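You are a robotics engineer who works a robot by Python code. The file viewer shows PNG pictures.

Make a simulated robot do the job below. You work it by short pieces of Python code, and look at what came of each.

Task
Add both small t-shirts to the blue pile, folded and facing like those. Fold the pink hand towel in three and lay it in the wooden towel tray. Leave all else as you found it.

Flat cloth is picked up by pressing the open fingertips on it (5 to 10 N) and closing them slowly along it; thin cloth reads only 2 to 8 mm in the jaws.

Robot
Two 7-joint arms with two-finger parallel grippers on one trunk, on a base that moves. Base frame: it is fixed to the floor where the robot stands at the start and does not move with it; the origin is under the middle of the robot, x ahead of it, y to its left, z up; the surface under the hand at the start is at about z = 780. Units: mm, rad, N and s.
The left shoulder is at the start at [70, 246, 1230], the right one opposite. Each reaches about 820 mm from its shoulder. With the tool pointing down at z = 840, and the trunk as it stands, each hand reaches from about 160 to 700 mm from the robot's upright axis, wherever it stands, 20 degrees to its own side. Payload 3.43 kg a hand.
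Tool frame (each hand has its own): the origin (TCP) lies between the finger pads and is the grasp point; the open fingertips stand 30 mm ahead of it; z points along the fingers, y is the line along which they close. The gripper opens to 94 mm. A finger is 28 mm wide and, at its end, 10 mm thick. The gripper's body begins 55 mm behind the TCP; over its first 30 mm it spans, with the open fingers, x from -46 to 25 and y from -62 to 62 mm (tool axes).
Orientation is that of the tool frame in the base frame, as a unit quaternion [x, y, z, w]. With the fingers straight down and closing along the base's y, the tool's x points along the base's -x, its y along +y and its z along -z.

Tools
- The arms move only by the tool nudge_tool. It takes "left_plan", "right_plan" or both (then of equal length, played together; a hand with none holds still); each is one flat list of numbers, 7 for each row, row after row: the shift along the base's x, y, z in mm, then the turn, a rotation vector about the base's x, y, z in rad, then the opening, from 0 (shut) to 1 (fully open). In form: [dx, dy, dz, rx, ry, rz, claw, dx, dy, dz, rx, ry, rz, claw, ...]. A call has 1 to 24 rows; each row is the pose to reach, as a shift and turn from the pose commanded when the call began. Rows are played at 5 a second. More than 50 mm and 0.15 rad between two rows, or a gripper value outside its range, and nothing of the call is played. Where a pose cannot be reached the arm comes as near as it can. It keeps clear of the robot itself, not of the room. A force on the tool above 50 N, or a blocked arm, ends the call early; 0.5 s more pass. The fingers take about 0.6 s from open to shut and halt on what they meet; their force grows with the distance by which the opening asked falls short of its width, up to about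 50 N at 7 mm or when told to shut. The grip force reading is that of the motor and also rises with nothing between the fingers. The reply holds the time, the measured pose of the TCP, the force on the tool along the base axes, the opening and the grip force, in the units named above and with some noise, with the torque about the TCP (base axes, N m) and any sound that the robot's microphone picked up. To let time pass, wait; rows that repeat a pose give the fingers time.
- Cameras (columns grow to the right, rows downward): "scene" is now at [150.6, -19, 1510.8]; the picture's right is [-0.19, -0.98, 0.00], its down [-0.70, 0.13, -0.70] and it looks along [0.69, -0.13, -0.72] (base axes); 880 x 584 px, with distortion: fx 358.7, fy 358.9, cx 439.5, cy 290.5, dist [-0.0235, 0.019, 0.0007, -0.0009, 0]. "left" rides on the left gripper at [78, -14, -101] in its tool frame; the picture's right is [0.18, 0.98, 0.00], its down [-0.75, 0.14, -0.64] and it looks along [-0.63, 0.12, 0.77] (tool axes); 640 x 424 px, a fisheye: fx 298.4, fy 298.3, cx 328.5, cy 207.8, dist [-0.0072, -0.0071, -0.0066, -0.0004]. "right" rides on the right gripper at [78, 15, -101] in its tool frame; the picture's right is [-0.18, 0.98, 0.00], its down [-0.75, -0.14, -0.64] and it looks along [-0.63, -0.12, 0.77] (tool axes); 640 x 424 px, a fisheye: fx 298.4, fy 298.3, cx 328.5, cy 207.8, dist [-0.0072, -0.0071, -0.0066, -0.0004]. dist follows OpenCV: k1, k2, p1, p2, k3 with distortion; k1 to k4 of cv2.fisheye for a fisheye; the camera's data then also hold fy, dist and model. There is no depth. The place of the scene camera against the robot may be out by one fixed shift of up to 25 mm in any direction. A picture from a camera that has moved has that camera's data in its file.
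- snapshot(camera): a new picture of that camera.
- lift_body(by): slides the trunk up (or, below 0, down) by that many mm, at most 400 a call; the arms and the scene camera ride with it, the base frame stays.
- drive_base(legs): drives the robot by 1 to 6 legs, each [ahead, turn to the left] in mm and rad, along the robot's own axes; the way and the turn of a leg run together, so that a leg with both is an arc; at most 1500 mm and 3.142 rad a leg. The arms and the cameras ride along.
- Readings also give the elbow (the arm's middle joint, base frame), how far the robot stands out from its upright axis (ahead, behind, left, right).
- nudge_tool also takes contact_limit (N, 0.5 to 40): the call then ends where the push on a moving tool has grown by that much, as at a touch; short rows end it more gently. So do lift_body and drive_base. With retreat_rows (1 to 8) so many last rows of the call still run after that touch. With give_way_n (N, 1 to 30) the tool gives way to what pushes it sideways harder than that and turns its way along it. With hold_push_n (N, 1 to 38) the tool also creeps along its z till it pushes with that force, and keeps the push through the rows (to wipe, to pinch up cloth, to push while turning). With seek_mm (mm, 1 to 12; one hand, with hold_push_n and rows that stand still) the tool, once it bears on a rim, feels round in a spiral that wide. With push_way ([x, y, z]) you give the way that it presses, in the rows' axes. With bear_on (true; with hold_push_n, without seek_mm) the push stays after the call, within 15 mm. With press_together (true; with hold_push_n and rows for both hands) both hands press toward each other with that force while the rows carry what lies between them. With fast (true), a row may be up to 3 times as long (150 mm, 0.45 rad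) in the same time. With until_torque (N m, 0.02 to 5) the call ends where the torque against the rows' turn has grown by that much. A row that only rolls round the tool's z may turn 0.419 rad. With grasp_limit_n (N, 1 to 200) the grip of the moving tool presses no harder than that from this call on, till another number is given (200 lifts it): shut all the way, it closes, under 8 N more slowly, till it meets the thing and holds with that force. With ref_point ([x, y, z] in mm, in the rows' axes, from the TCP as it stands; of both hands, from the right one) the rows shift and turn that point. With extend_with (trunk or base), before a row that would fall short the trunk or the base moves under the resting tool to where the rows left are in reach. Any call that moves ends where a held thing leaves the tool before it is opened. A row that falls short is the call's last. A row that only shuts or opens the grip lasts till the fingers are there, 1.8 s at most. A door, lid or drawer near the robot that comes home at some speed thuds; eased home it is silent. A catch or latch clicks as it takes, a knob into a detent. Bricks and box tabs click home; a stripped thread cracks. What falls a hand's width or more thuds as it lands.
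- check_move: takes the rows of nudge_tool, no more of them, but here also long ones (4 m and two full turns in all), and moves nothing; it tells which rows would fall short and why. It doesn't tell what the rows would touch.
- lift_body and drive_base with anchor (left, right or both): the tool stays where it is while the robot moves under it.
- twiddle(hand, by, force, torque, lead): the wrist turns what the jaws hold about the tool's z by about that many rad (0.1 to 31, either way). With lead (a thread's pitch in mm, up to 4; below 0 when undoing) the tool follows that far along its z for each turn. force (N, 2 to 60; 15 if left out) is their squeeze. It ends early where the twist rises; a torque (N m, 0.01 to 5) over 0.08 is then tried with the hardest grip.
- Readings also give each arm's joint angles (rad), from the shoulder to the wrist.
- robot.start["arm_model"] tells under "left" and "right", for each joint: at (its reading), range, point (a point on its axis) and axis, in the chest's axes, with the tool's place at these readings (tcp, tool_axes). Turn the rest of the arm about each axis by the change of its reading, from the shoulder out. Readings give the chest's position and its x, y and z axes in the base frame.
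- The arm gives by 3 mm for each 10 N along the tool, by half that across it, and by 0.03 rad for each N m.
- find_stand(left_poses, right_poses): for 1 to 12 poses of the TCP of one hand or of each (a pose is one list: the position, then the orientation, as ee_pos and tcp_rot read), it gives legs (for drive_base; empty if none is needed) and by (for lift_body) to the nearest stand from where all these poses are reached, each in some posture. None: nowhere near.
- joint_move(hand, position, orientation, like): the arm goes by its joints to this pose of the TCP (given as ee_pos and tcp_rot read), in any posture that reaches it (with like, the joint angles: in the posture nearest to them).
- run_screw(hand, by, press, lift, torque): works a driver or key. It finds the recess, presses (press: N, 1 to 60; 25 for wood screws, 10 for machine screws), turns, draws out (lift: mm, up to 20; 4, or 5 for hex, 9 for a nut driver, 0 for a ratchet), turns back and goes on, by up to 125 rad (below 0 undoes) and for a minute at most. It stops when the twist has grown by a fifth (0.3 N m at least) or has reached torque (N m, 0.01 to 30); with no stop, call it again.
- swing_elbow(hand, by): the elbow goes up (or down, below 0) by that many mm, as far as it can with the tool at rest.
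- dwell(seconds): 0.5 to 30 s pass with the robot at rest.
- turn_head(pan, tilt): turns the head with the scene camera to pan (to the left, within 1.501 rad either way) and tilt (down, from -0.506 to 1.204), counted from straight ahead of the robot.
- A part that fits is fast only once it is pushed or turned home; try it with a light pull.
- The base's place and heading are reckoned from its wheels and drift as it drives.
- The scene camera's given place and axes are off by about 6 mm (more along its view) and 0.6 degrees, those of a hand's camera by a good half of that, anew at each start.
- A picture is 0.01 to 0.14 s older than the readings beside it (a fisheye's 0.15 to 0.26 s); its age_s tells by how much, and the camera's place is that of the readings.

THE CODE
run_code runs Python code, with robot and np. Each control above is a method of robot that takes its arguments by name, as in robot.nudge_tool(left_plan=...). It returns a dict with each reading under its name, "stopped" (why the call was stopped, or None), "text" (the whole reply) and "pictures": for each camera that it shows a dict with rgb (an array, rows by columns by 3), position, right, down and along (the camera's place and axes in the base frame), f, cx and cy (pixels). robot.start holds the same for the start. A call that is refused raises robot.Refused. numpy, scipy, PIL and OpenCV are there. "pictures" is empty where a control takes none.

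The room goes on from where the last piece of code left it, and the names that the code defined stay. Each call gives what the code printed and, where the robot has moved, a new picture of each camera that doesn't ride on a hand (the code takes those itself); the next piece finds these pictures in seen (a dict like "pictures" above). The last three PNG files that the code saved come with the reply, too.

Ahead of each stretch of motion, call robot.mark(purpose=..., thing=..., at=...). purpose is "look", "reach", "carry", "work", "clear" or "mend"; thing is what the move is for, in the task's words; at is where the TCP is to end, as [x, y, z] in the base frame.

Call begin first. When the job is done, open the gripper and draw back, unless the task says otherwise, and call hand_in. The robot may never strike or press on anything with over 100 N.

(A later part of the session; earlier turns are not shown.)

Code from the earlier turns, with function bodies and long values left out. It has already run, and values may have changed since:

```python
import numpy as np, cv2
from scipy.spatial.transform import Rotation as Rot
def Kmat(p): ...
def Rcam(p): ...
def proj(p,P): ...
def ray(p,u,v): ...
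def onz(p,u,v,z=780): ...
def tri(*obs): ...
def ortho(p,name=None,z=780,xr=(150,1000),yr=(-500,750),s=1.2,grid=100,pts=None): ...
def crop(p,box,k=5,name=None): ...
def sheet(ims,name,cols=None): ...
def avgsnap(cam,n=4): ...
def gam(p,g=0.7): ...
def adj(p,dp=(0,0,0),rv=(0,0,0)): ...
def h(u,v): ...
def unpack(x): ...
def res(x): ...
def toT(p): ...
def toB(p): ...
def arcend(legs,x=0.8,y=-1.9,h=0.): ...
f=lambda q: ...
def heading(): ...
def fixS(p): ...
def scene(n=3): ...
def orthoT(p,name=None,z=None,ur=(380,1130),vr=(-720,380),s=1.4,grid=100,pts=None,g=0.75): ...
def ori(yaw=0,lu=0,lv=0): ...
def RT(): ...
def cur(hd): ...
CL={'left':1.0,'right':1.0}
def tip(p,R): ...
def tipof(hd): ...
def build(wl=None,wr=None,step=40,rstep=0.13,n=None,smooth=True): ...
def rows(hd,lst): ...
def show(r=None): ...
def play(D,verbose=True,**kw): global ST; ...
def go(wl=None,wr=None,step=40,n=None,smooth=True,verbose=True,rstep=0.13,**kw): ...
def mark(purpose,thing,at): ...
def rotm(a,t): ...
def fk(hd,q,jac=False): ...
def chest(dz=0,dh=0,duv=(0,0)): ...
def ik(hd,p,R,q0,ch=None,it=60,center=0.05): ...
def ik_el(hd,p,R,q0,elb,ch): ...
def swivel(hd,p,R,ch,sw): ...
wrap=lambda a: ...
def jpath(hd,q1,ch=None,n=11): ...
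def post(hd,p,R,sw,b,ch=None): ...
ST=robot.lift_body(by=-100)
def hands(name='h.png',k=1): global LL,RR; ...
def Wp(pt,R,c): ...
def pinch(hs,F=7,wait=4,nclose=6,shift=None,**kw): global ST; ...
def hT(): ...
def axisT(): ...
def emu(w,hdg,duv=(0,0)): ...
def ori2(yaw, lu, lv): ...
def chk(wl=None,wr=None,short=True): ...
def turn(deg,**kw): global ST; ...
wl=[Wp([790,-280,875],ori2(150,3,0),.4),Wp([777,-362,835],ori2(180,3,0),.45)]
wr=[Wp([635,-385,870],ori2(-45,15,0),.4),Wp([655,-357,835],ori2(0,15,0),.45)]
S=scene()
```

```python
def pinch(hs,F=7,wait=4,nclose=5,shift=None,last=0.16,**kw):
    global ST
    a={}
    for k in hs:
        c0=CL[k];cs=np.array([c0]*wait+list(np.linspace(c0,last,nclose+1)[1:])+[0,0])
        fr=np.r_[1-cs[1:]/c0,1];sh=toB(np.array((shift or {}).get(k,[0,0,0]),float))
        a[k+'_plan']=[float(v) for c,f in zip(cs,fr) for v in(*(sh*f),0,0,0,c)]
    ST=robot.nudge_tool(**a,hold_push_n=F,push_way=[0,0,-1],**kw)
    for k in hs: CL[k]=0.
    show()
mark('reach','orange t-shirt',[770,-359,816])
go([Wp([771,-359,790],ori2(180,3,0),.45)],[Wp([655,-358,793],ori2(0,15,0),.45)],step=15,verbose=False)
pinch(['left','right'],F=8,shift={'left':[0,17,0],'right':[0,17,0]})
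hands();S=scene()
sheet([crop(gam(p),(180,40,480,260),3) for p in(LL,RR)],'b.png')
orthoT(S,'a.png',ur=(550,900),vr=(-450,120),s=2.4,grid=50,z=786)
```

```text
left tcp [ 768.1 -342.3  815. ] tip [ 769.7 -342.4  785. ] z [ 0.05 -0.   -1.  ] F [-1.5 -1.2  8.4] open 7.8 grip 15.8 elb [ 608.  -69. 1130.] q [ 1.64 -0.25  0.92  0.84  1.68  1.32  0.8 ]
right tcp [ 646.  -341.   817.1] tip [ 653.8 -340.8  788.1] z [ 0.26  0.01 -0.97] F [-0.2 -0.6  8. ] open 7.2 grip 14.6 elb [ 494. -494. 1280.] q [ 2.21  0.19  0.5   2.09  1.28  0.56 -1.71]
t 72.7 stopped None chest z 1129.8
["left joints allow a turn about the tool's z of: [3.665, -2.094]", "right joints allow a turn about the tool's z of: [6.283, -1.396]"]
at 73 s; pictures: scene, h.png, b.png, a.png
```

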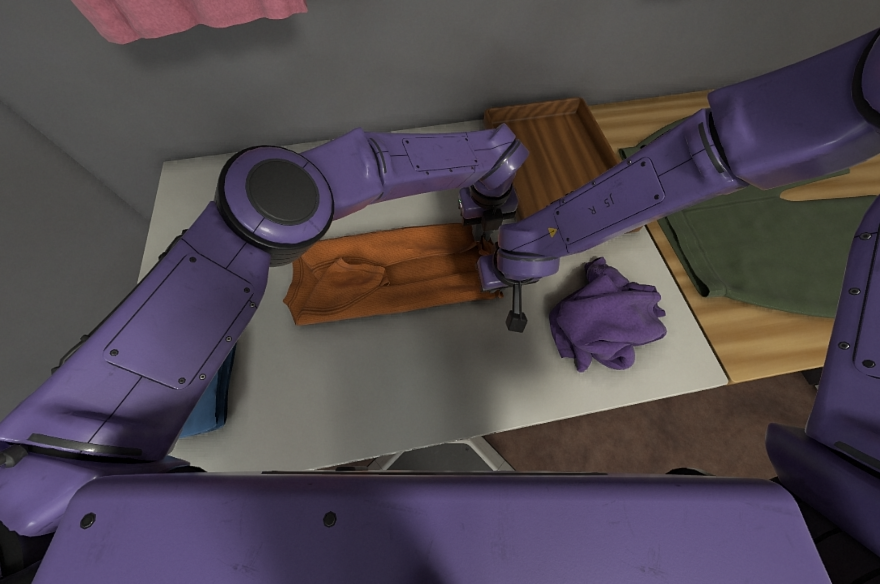

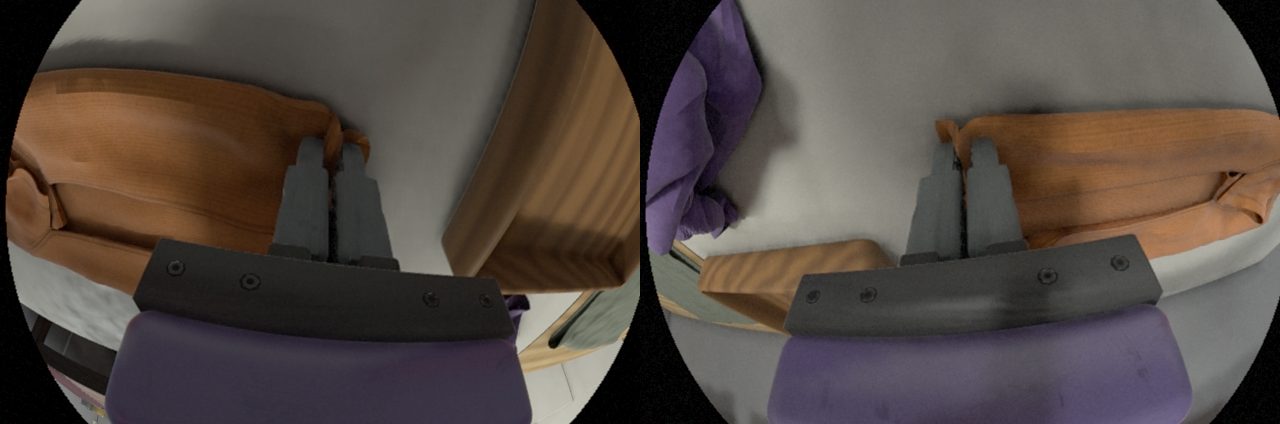

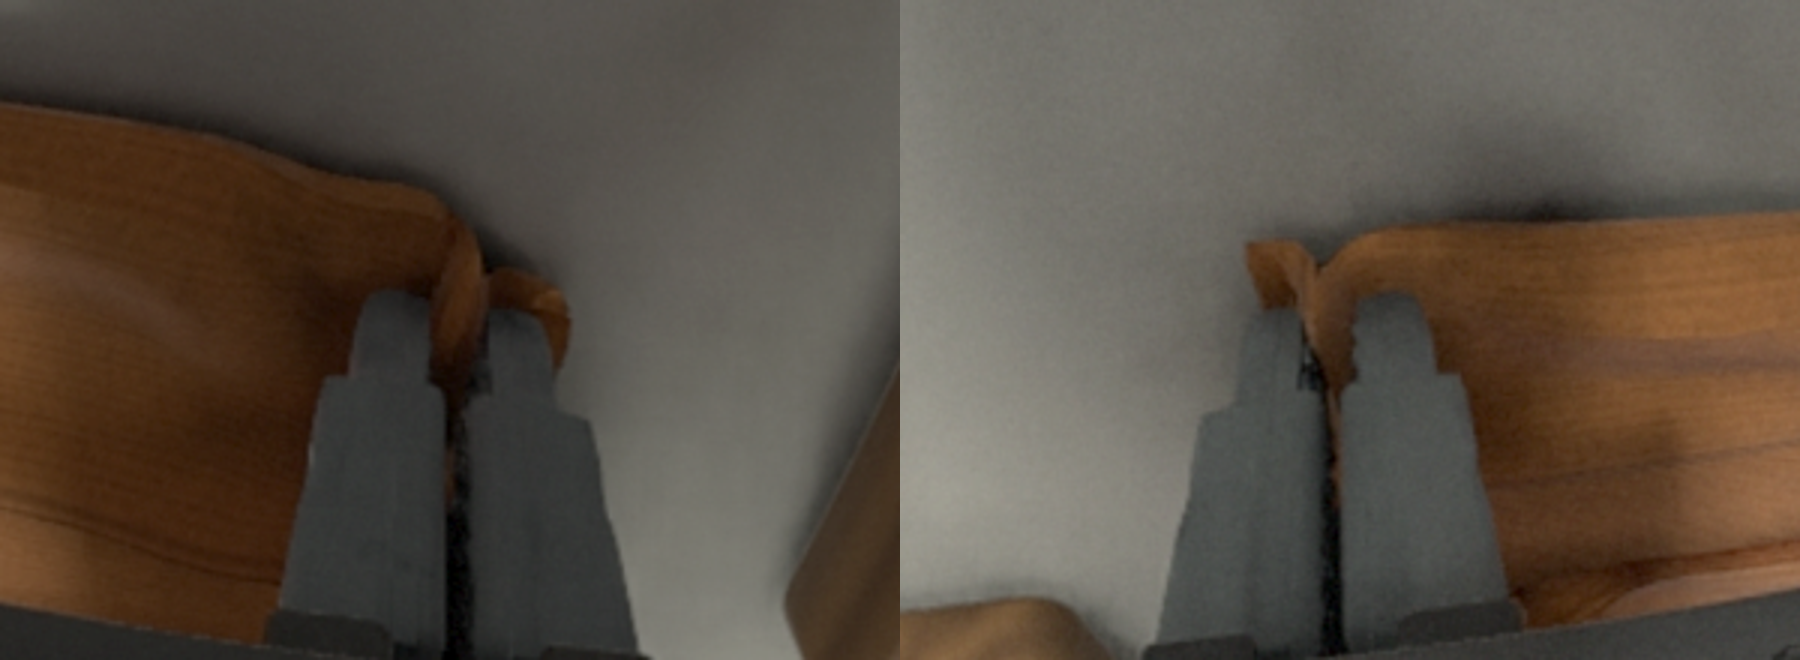

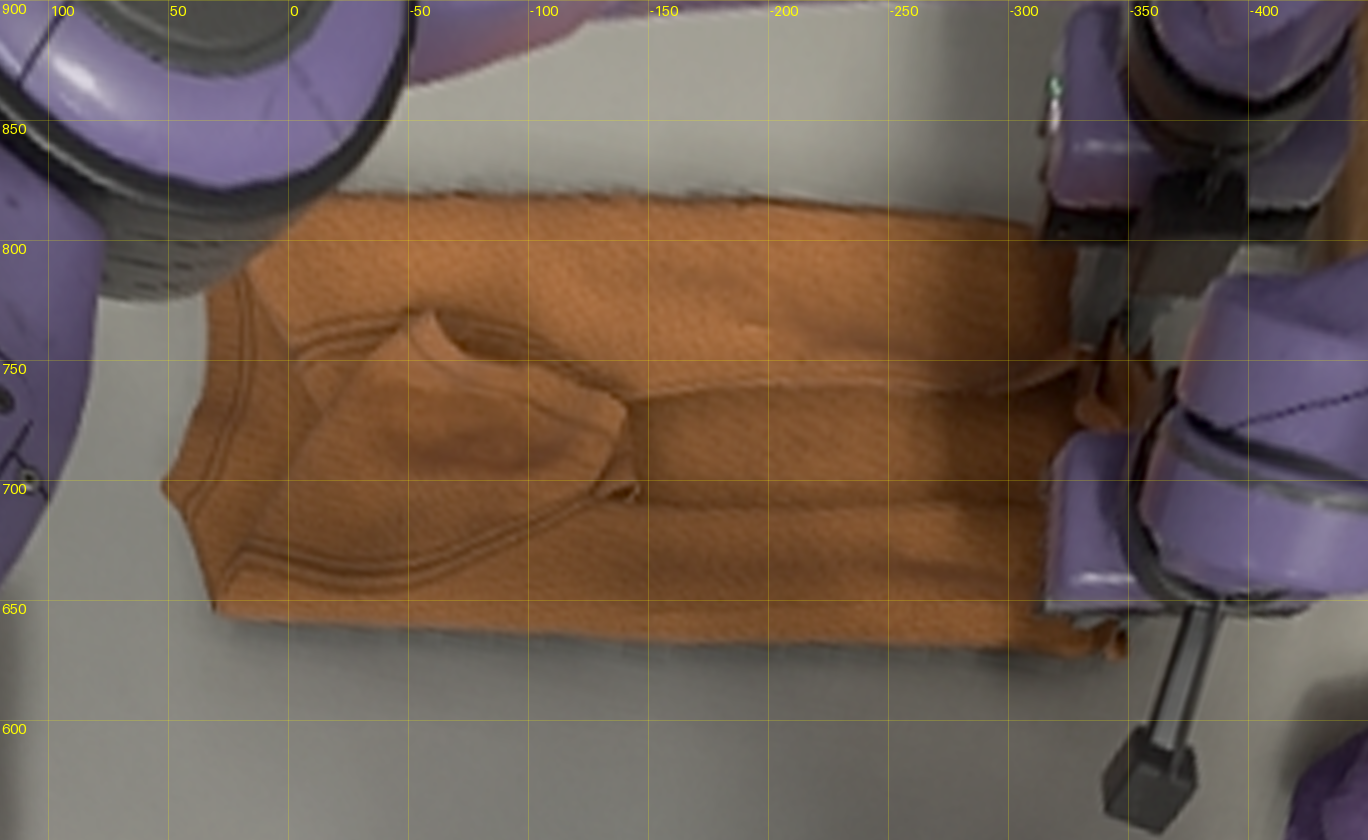

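```python
def spin(w,deg):
    c=axisT();Z=Rot.from_rotvec([0,0,np.radians(deg)]);return (Z.apply(np.asarray(w[0])-c)+c,Z*w[1],w[2])
mark('work','orange t-shirt',[790,0,830])
mL=Wp([780,-176,921],ori2(180,3,-8),0);mR=Wp([664,-176,924],ori2(0,15,-8),0)
wl=[Wp([770,-335,810],ori2(180,3,0),0),Wp([771,-305,868],ori2(178,3,0),0),spin(mL,-8)]
wr=[Wp([654,-333,813],ori2(0,15,0),0),Wp([655,-298,871],ori2(-2,15,0),0),spin(mR,-8)]
el=[Wp([785,-55,880],ori2(180,3,-24),0),Wp([789,-24,832],ori2(180,3,-32),0),Wp([790,-14,808],ori2(180,3,-32),0)]
er=[Wp([669,-53,883],ori2(0,15,-22),0),Wp([673,-20,835],ori2(0,15,-28),0),Wp([674,-9,811],ori2(0,15,-28),0)]
ok=chk(wl+[emu(w,hT()+16) for w in el],wr+[emu(w,hT()+16) for w in er])
if ok:
    go(wl,wr,step=22,rstep=0.1,verbose=False);turn(16)
    S=scene();crop(gam(S),(280,100,680,400),3,'b.png')
    if chk(el,er): go(el,er,step=[22,18,12],rstep=0.1)
hands();S=scene()
orthoT(S,'a.png',ur=(550,900),vr=(-350,150),s=2.6,grid=50,z=790)
```

```text
every row is in reach
heading 4.4 [ 240. -153.    0.] None
every row is in reach
left tcp [788.7   2.4 833.9] tip [790.3 -13.5 808.5] z [ 0.05 -0.53 -0.85] F [-1.1 -0.4  0.4] open 7.2 grip 14.2 elb [ 522.  277. 1123.] q [1.58 0.67 1.16 1.45 1.91 0.97 0.15]
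right tcp [665.8   5.  836.5] tip [673.7  -8.6 810.9] z [ 0.26 -0.45 -0.85] F [0.3 2.6 1.6] open 6.8 grip 12.0 elb [ 565. -233. 1070.] q [ 1.35 -0.4   1.37  1.    0.31  2.31 -2.56]
t 81.3 stopped None chest z 1131.2
["left joints allow a turn about the tool's z of: [3.142, -3.142]", "right joints allow a turn about the tool's z of: [0.873, 0.0]"]
at 81 s; pictures: scene, b.png, h.png, a.png
```

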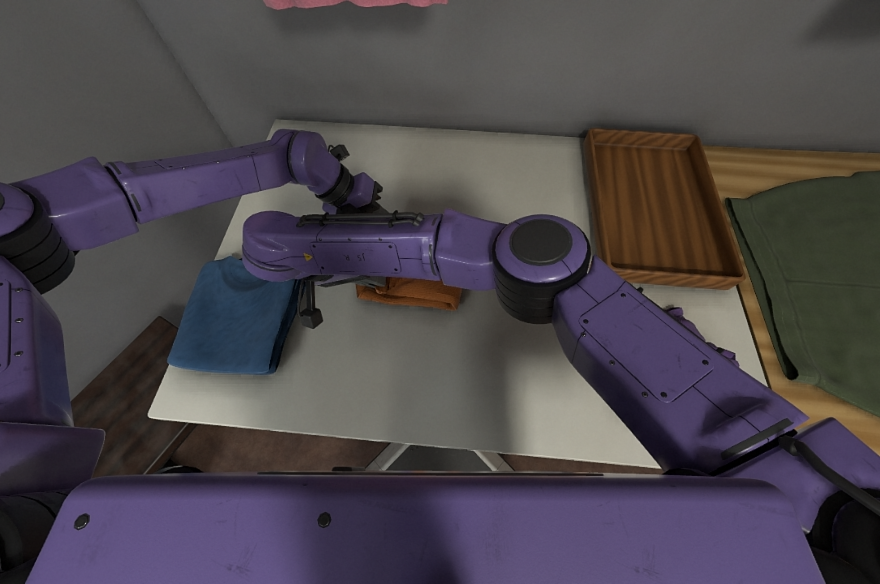

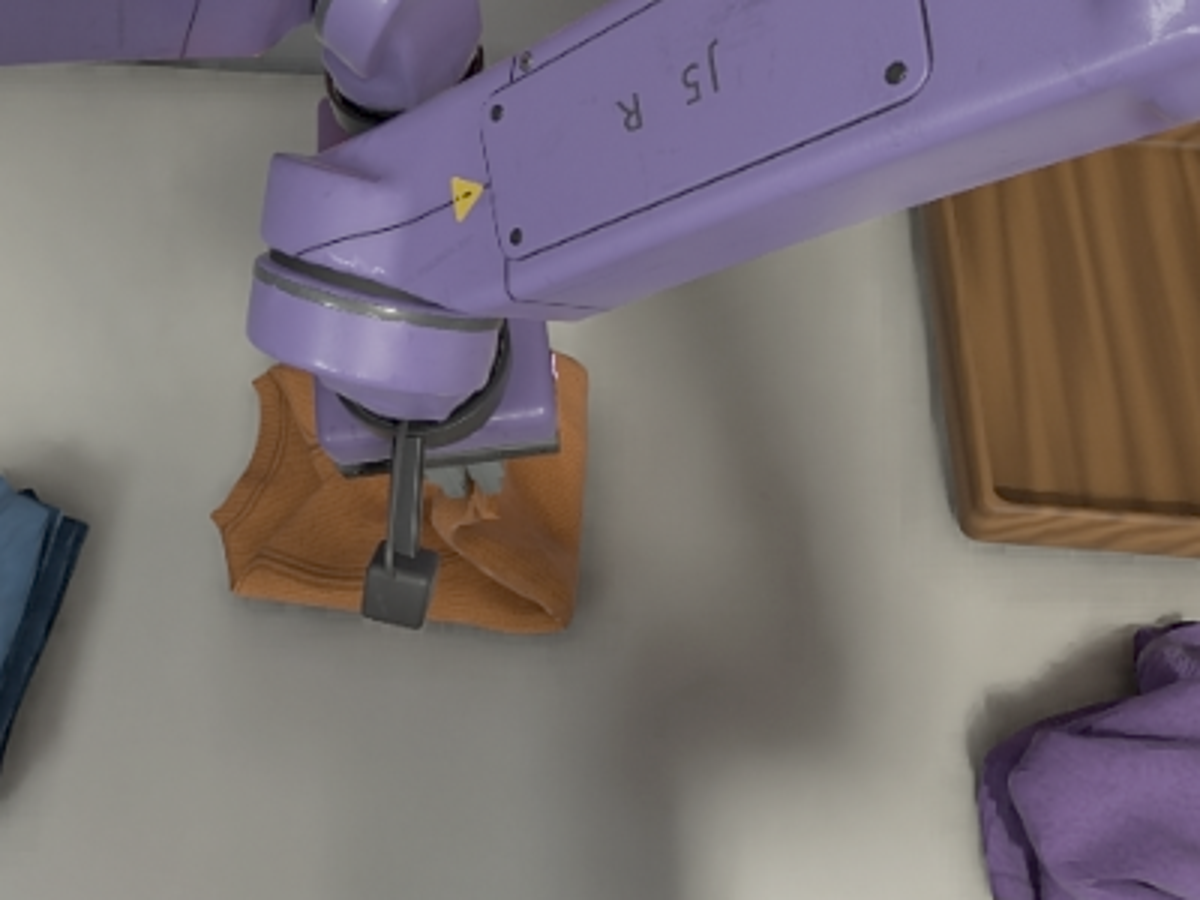

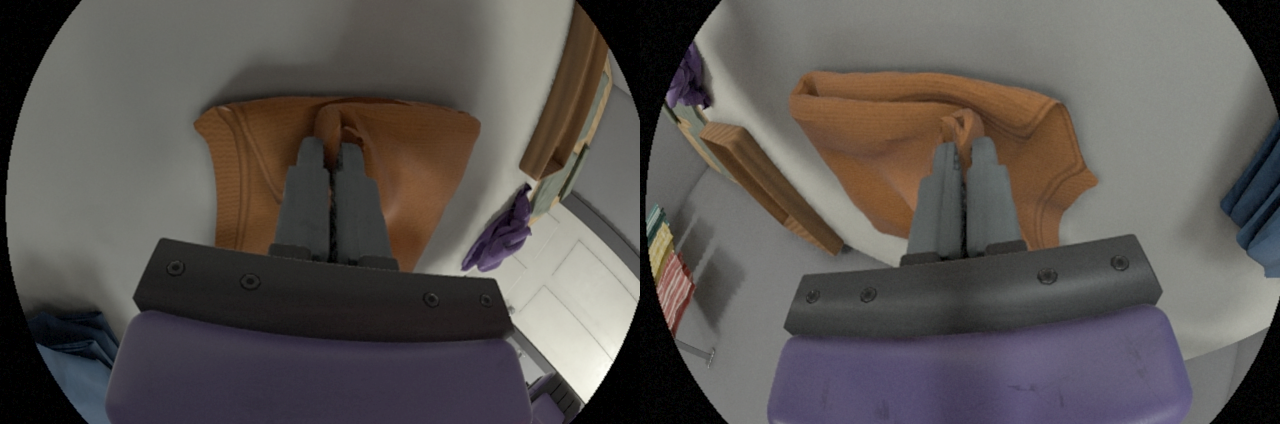

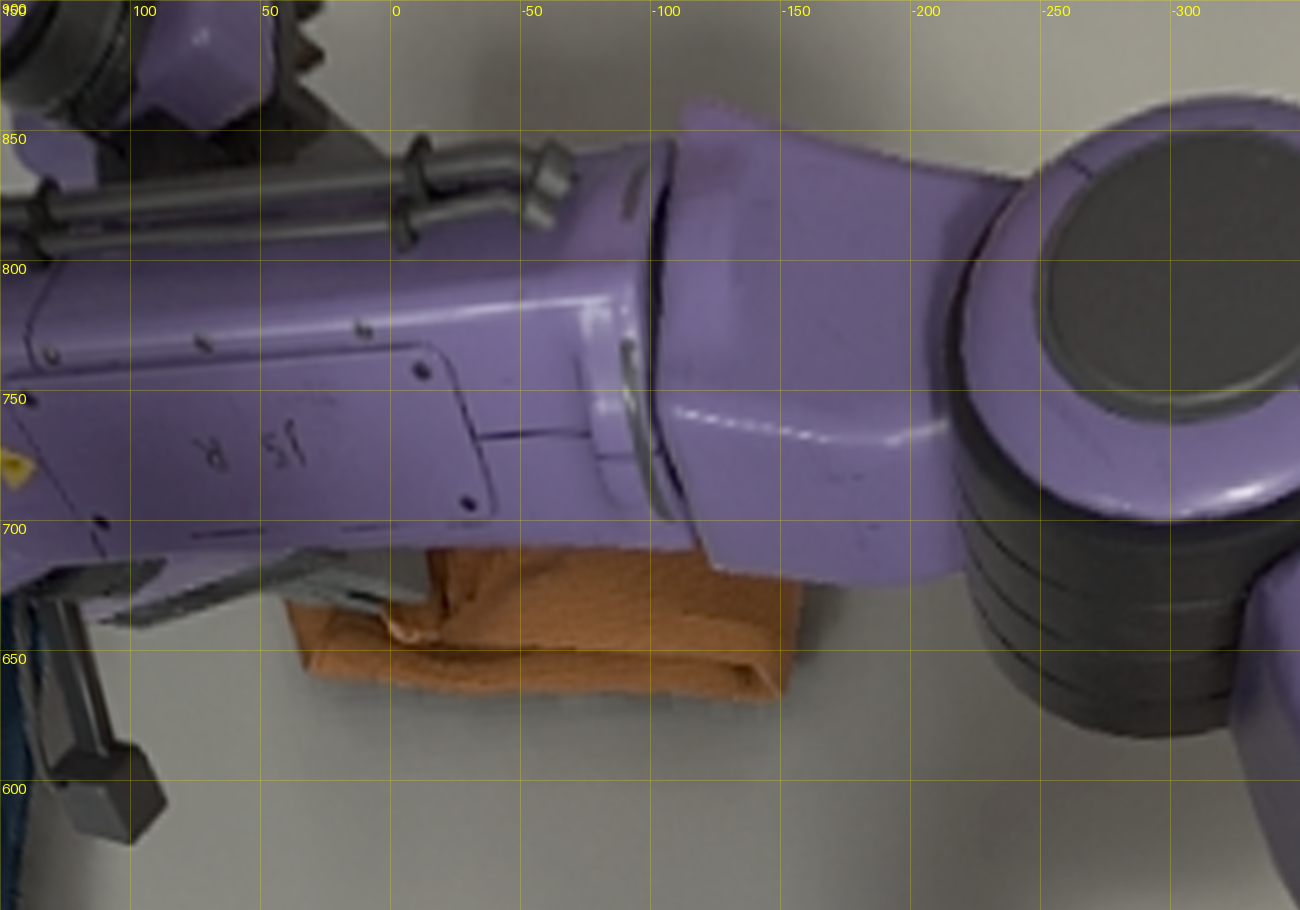

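```python
sheet([orthoT(p,ur=(590,870),vr=(-220,110),s=2.6,grid=20,z=786) for p in(LL,RR)],'a.png',2)
sheet([crop(gam(p),(120,40,520,280),2) for p in(LL,RR)],'b.png')
```

```text
at 81 s; pictures: a.png, b.png
```

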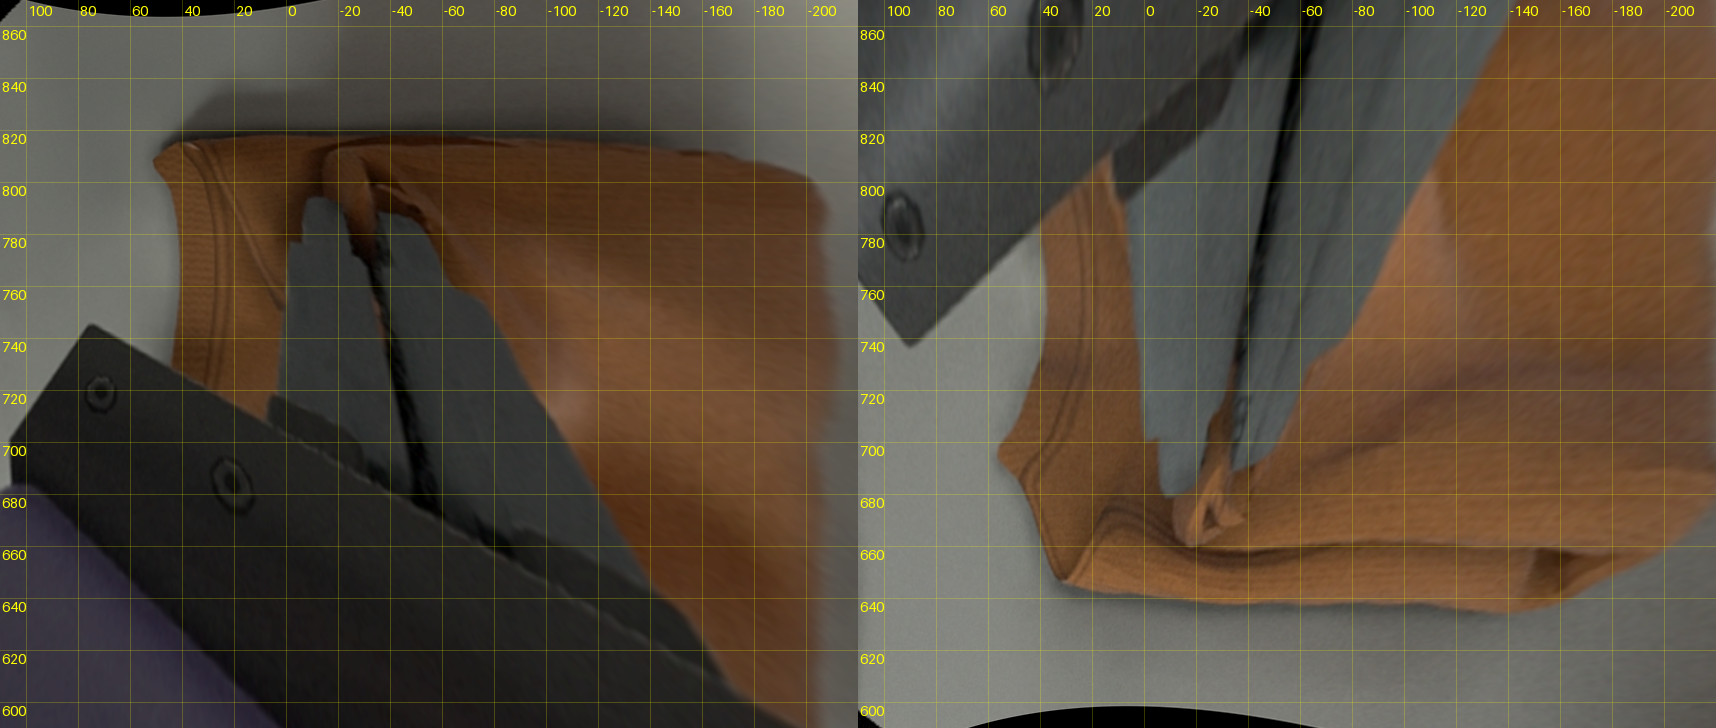

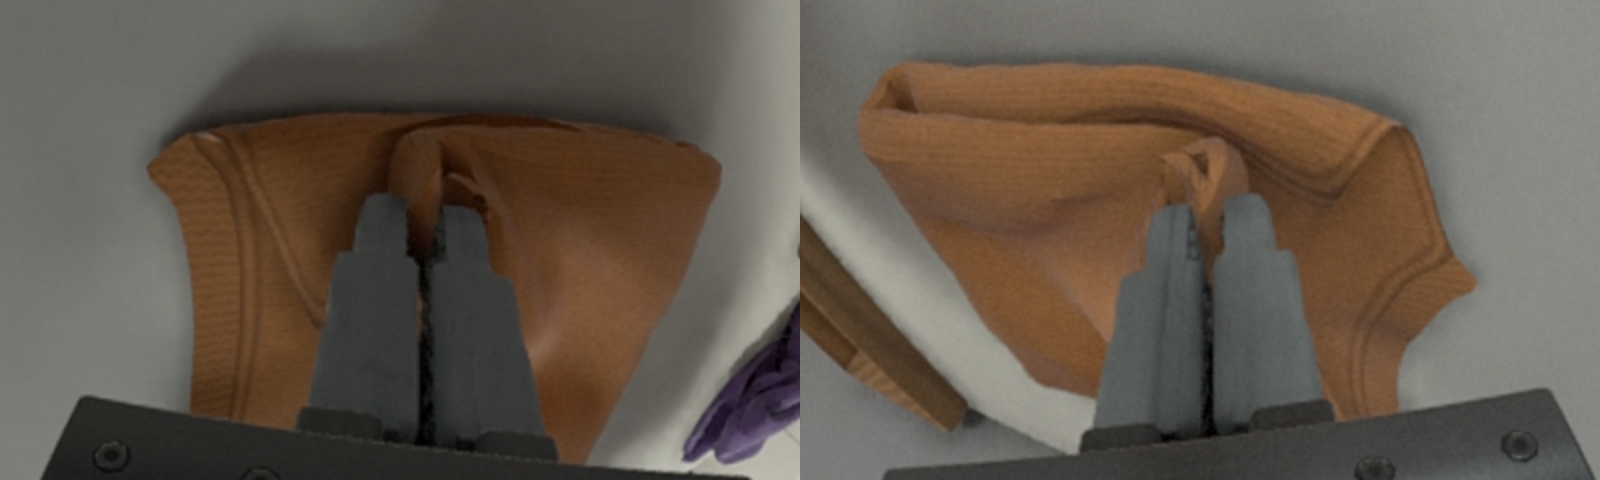

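```python
mark('clear','orange t-shirt',[790,40,850])
wl=[Wp([790,-9,808],ori2(180,3,-25),.24),Wp([791,14,803],ori2(180,3,-12),.26),Wp([792,42,801],ori2(180,3,-4),.26),Wp([791,44,830],ori2(180,3,0),.3)]
wr=[Wp([674,-4,811],ori2(0,15,-22),.24),Wp([675,18,806],ori2(0,15,-11),.26),Wp([676,45,804],ori2(0,15,-4),.26),Wp([675,46,833],ori2(0,15,0),.3)]
wl2=[Wp([788,-20,865],ori2(180,3,0),.45),Wp([785,-125,855],ori2(180,3,0),.55)]
wr2=[Wp([670,-20,868],ori2(0,15,0),.45),Wp([665,-125,858],ori2(0,15,0),.55)]
if chk(wl+wl2,wr+wr2):
    go(wl,wr,step=[15,15,15,25],verbose=False)
    mark('reach','orange t-shirt',[785,-125,885]);go(wl2,wr2,step=35)
hands();S=scene()
sheet([orthoT(p,ur=(590,870),vr=(-220,110),s=2.6,grid=20,z=795) for p in(LL,RR)],'a.png',2)
sheet([crop(gam(p),(60,20,640,280),2) for p in(LL,RR)],'b.png',1)
```

```text
every row is in reach
left tcp [ 783.7 -125.2  884.5] tip [ 785.4 -125.1  854.5] z [ 0.06  0.   -1.  ] F [-1.4  1.   0.4] open 51.2 grip 0.1 elb [ 574.  115. 1197.] q [1.85 0.06 1.   1.29 1.61 1.33 0.61]
right tcp [ 657.1 -124.9  887.2] tip [ 664.8 -124.5  858.2] z [ 0.26  0.01 -0.97] F [-0.2  0.2  0.2] open 51.8 grip 0.1 elb [ 594. -461. 1034.] q [ 1.2   0.42  1.72  2.    0.28  2.1  -2.29]
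t 85.5 stopped None chest z 1130.5
["left joints allow a turn about the tool's z of: [3.491, -2.443]", "right joints allow a turn about the tool's z of: [6.283, -1.222]"]
at 86 s; pictures: scene, h.png, a.png, b.png
```

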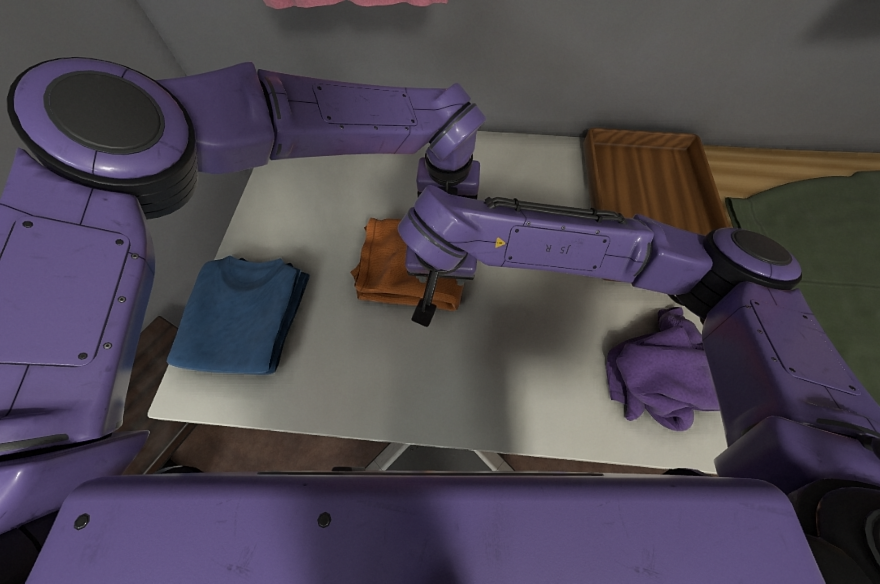

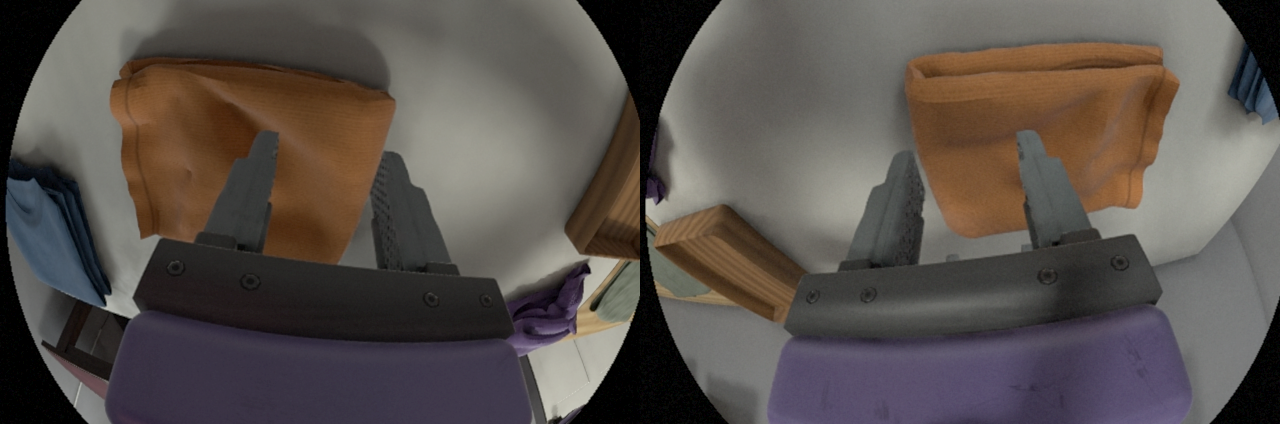

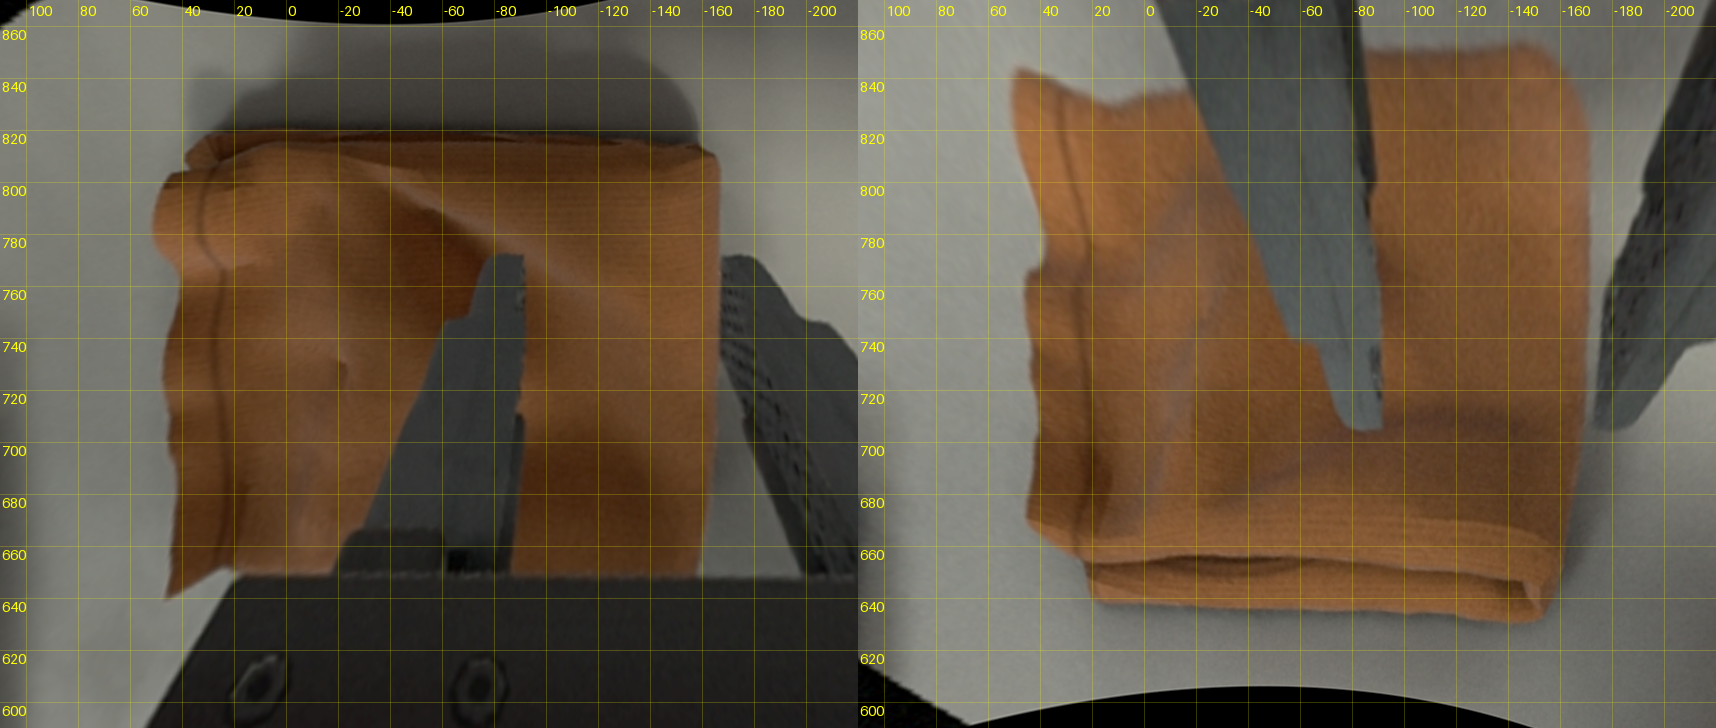

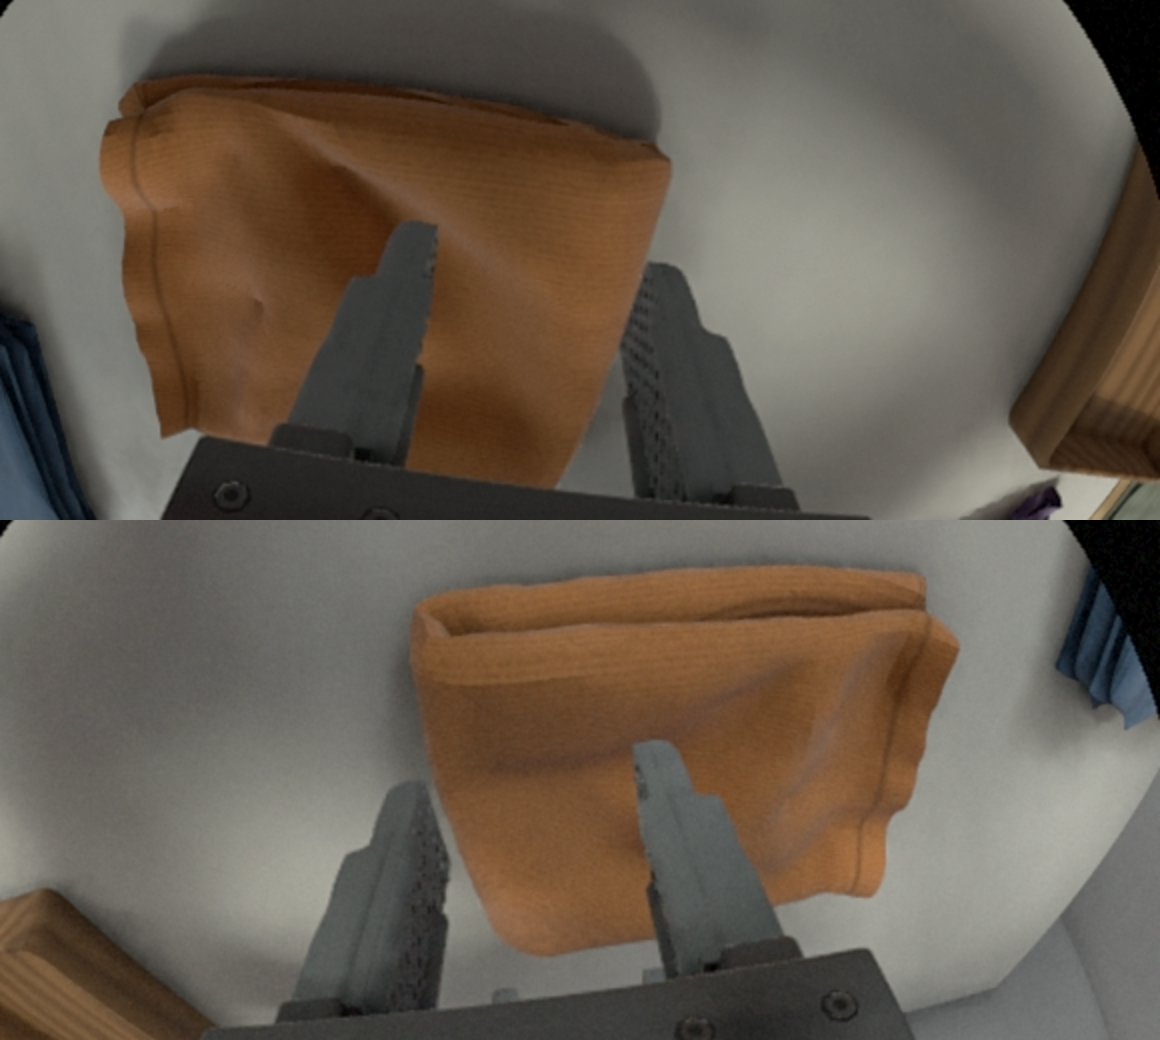

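```python
mark('reach','orange t-shirt',[786,-131,820])
go([Wp([787,-131,795],ori2(180,3,0),.55)],[Wp([667,-126,798],ori2(0,15,0),.55)],step=15,verbose=False)
pinch(['left','right'],F=9,last=0.22)
hands();S=scene()
sheet([crop(gam(p),(60,20,640,280),2) for p in(LL,RR)],'b.png',1)
orthoT(S,'a.png',ur=(420,800),vr=(60,400),s=3,grid=20,z=812)
```

```text
left tcp [ 784.4 -131.   819. ] tip [ 786. -131.  789.] z [ 0.05  0.   -1.  ] F [-1.4  2.5  9.8] open 6.2 grip 25.6 elb [ 581.  101. 1154.] q [1.71 0.01 0.97 1.19 1.57 1.24 0.64]
right tcp [ 658.3 -126.1  821.1] tip [ 666.2 -126.4  792.2] z [ 0.26 -0.01 -0.96] F [ 1.3 -0.8  9. ] open 7.4 grip 32.9 elb [ 583. -459. 1005.] q [ 1.1   0.41  1.64  1.92  0.21  1.97 -2.23]
t 94.7 stopped None chest z 1129.4
["left joints allow a turn about the tool's z of: [3.491, -2.269]", "right joints allow a turn about the tool's z of: [4.712, -1.396]"]
at 95 s; pictures: scene, h.png, b.png, a.png
```

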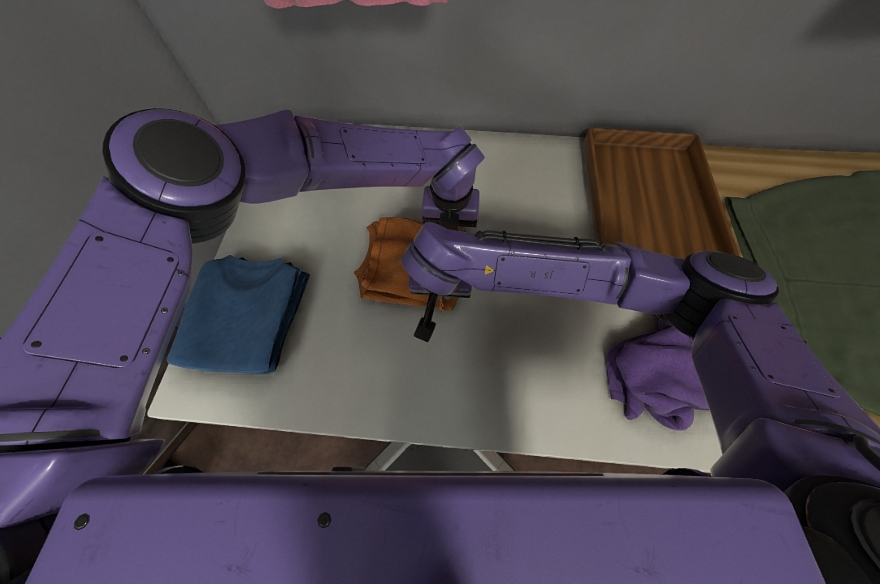

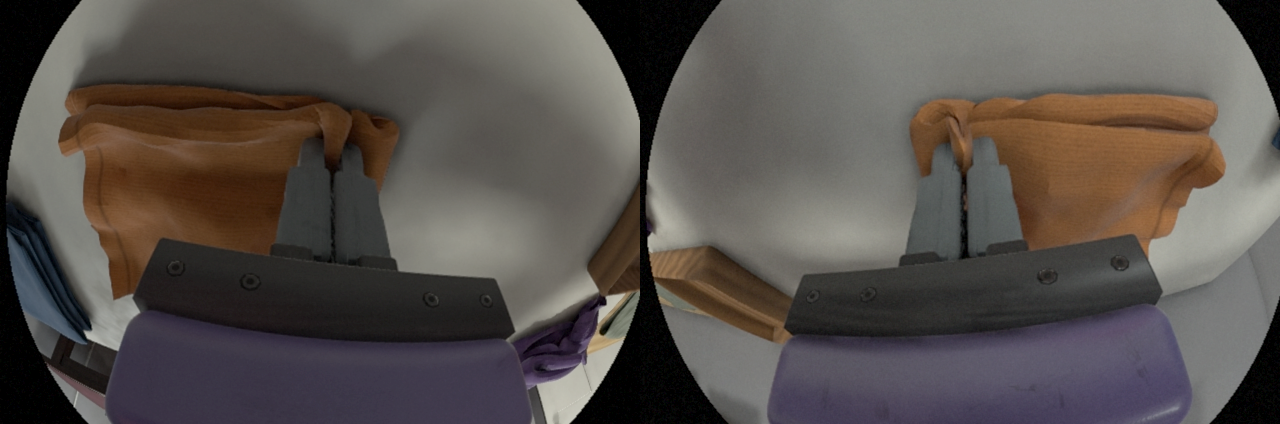

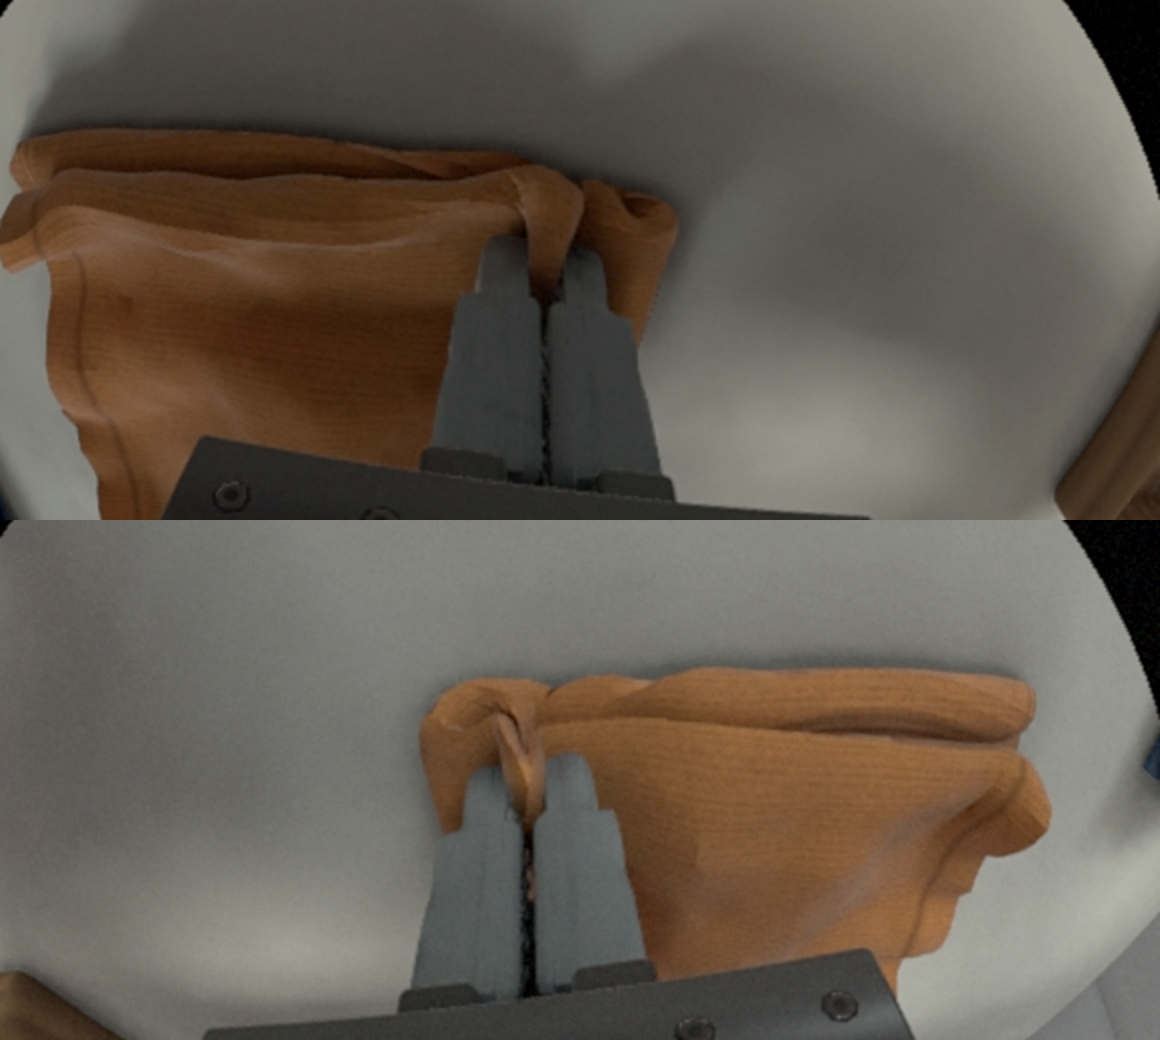

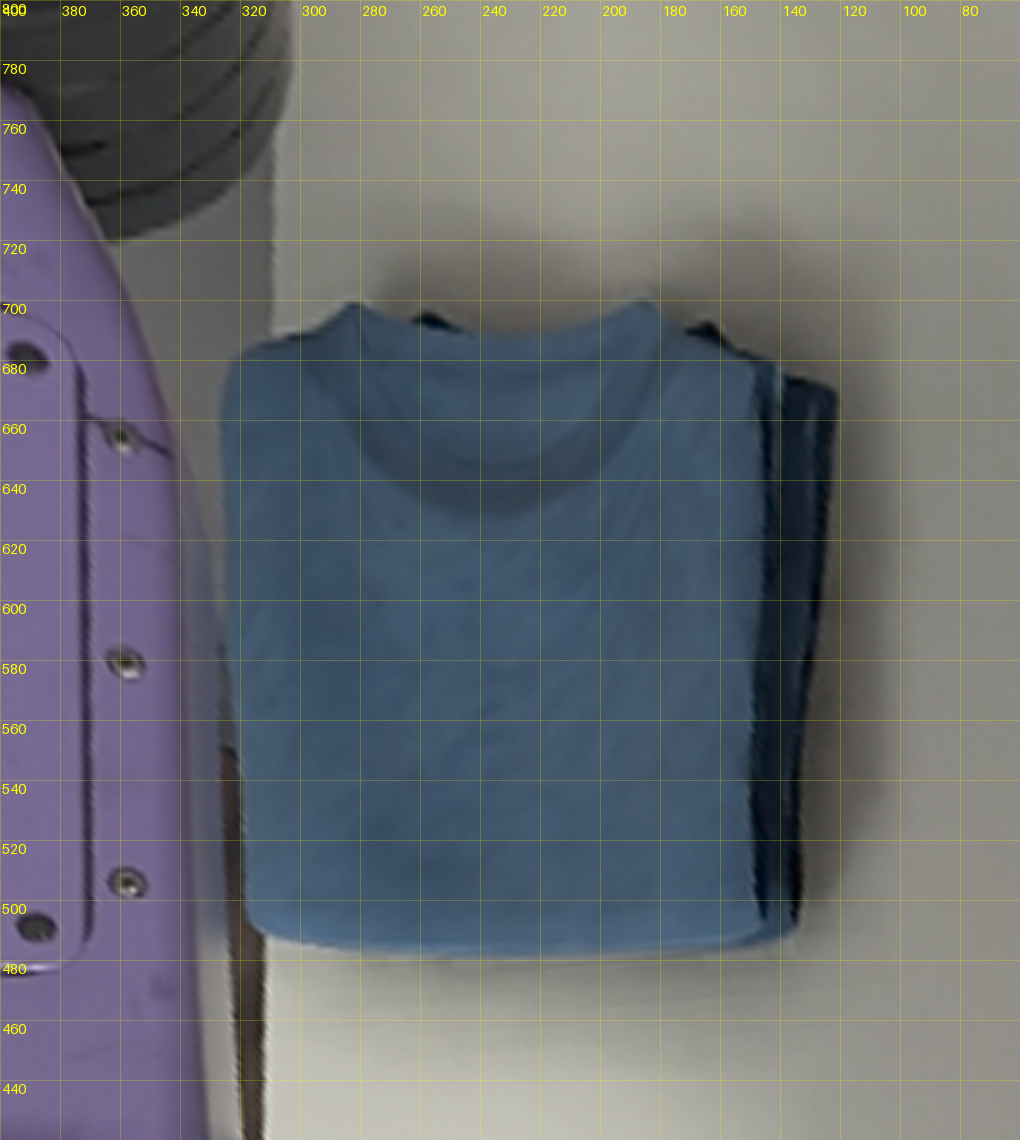

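```python
mark('mend','orange t-shirt',[786,-145,850])
row=[float(v) for c in(.2,.3,.4,.5,.56) for v in(0,0,0,0,0,0,c)]
ST=robot.nudge_tool(left_plan=row,right_plan=row);CL['left']=CL['right']=.56
go([Wp([787,-133,812],ori2(180,3,2),.58),Wp([787,-145,826],ori2(180,3,7),.6)],[Wp([667,-128,815],ori2(0,15,2),.58),Wp([667,-140,829],ori2(0,15,7),.6)],step=15)
hands();S=scene()
sheet([orthoT(p,ur=(590,870),vr=(-220,110),s=2.6,grid=20,z=792) for p in(LL,RR)],'a.png',2)
sheet([crop(gam(p),(60,20,640,280),2) for p in(LL,RR)],'b.png',1)
```

```text
left tcp [ 786.1 -148.5  848.7] tip [ 787.6 -144.8  819. ] z [ 0.05  0.12 -0.99] F [0.8 1.6 0. ] open 55.6 grip 0.1 elb [ 576.   63. 1170.] q [ 1.77 -0.12  0.95  1.09  1.57  1.41  0.6 ]
right tcp [ 658.7 -143.8  852.4] tip [ 666.5 -140.2  823.7] z [ 0.26  0.12 -0.96] F [ 0.2 -0.2 -0.3] open 56.0 grip 0.0 elb [ 570. -499. 1007.] q [ 1.06  0.55  1.75  2.07  0.29  1.89 -2.21]
t 113.2 stopped None chest z 1129.4
["left joints allow a turn about the tool's z of: [3.491, -2.443]", "right joints allow a turn about the tool's z of: [6.283, -1.571]"]
at 113 s; pictures: scene, h.png, a.png, b.png
```

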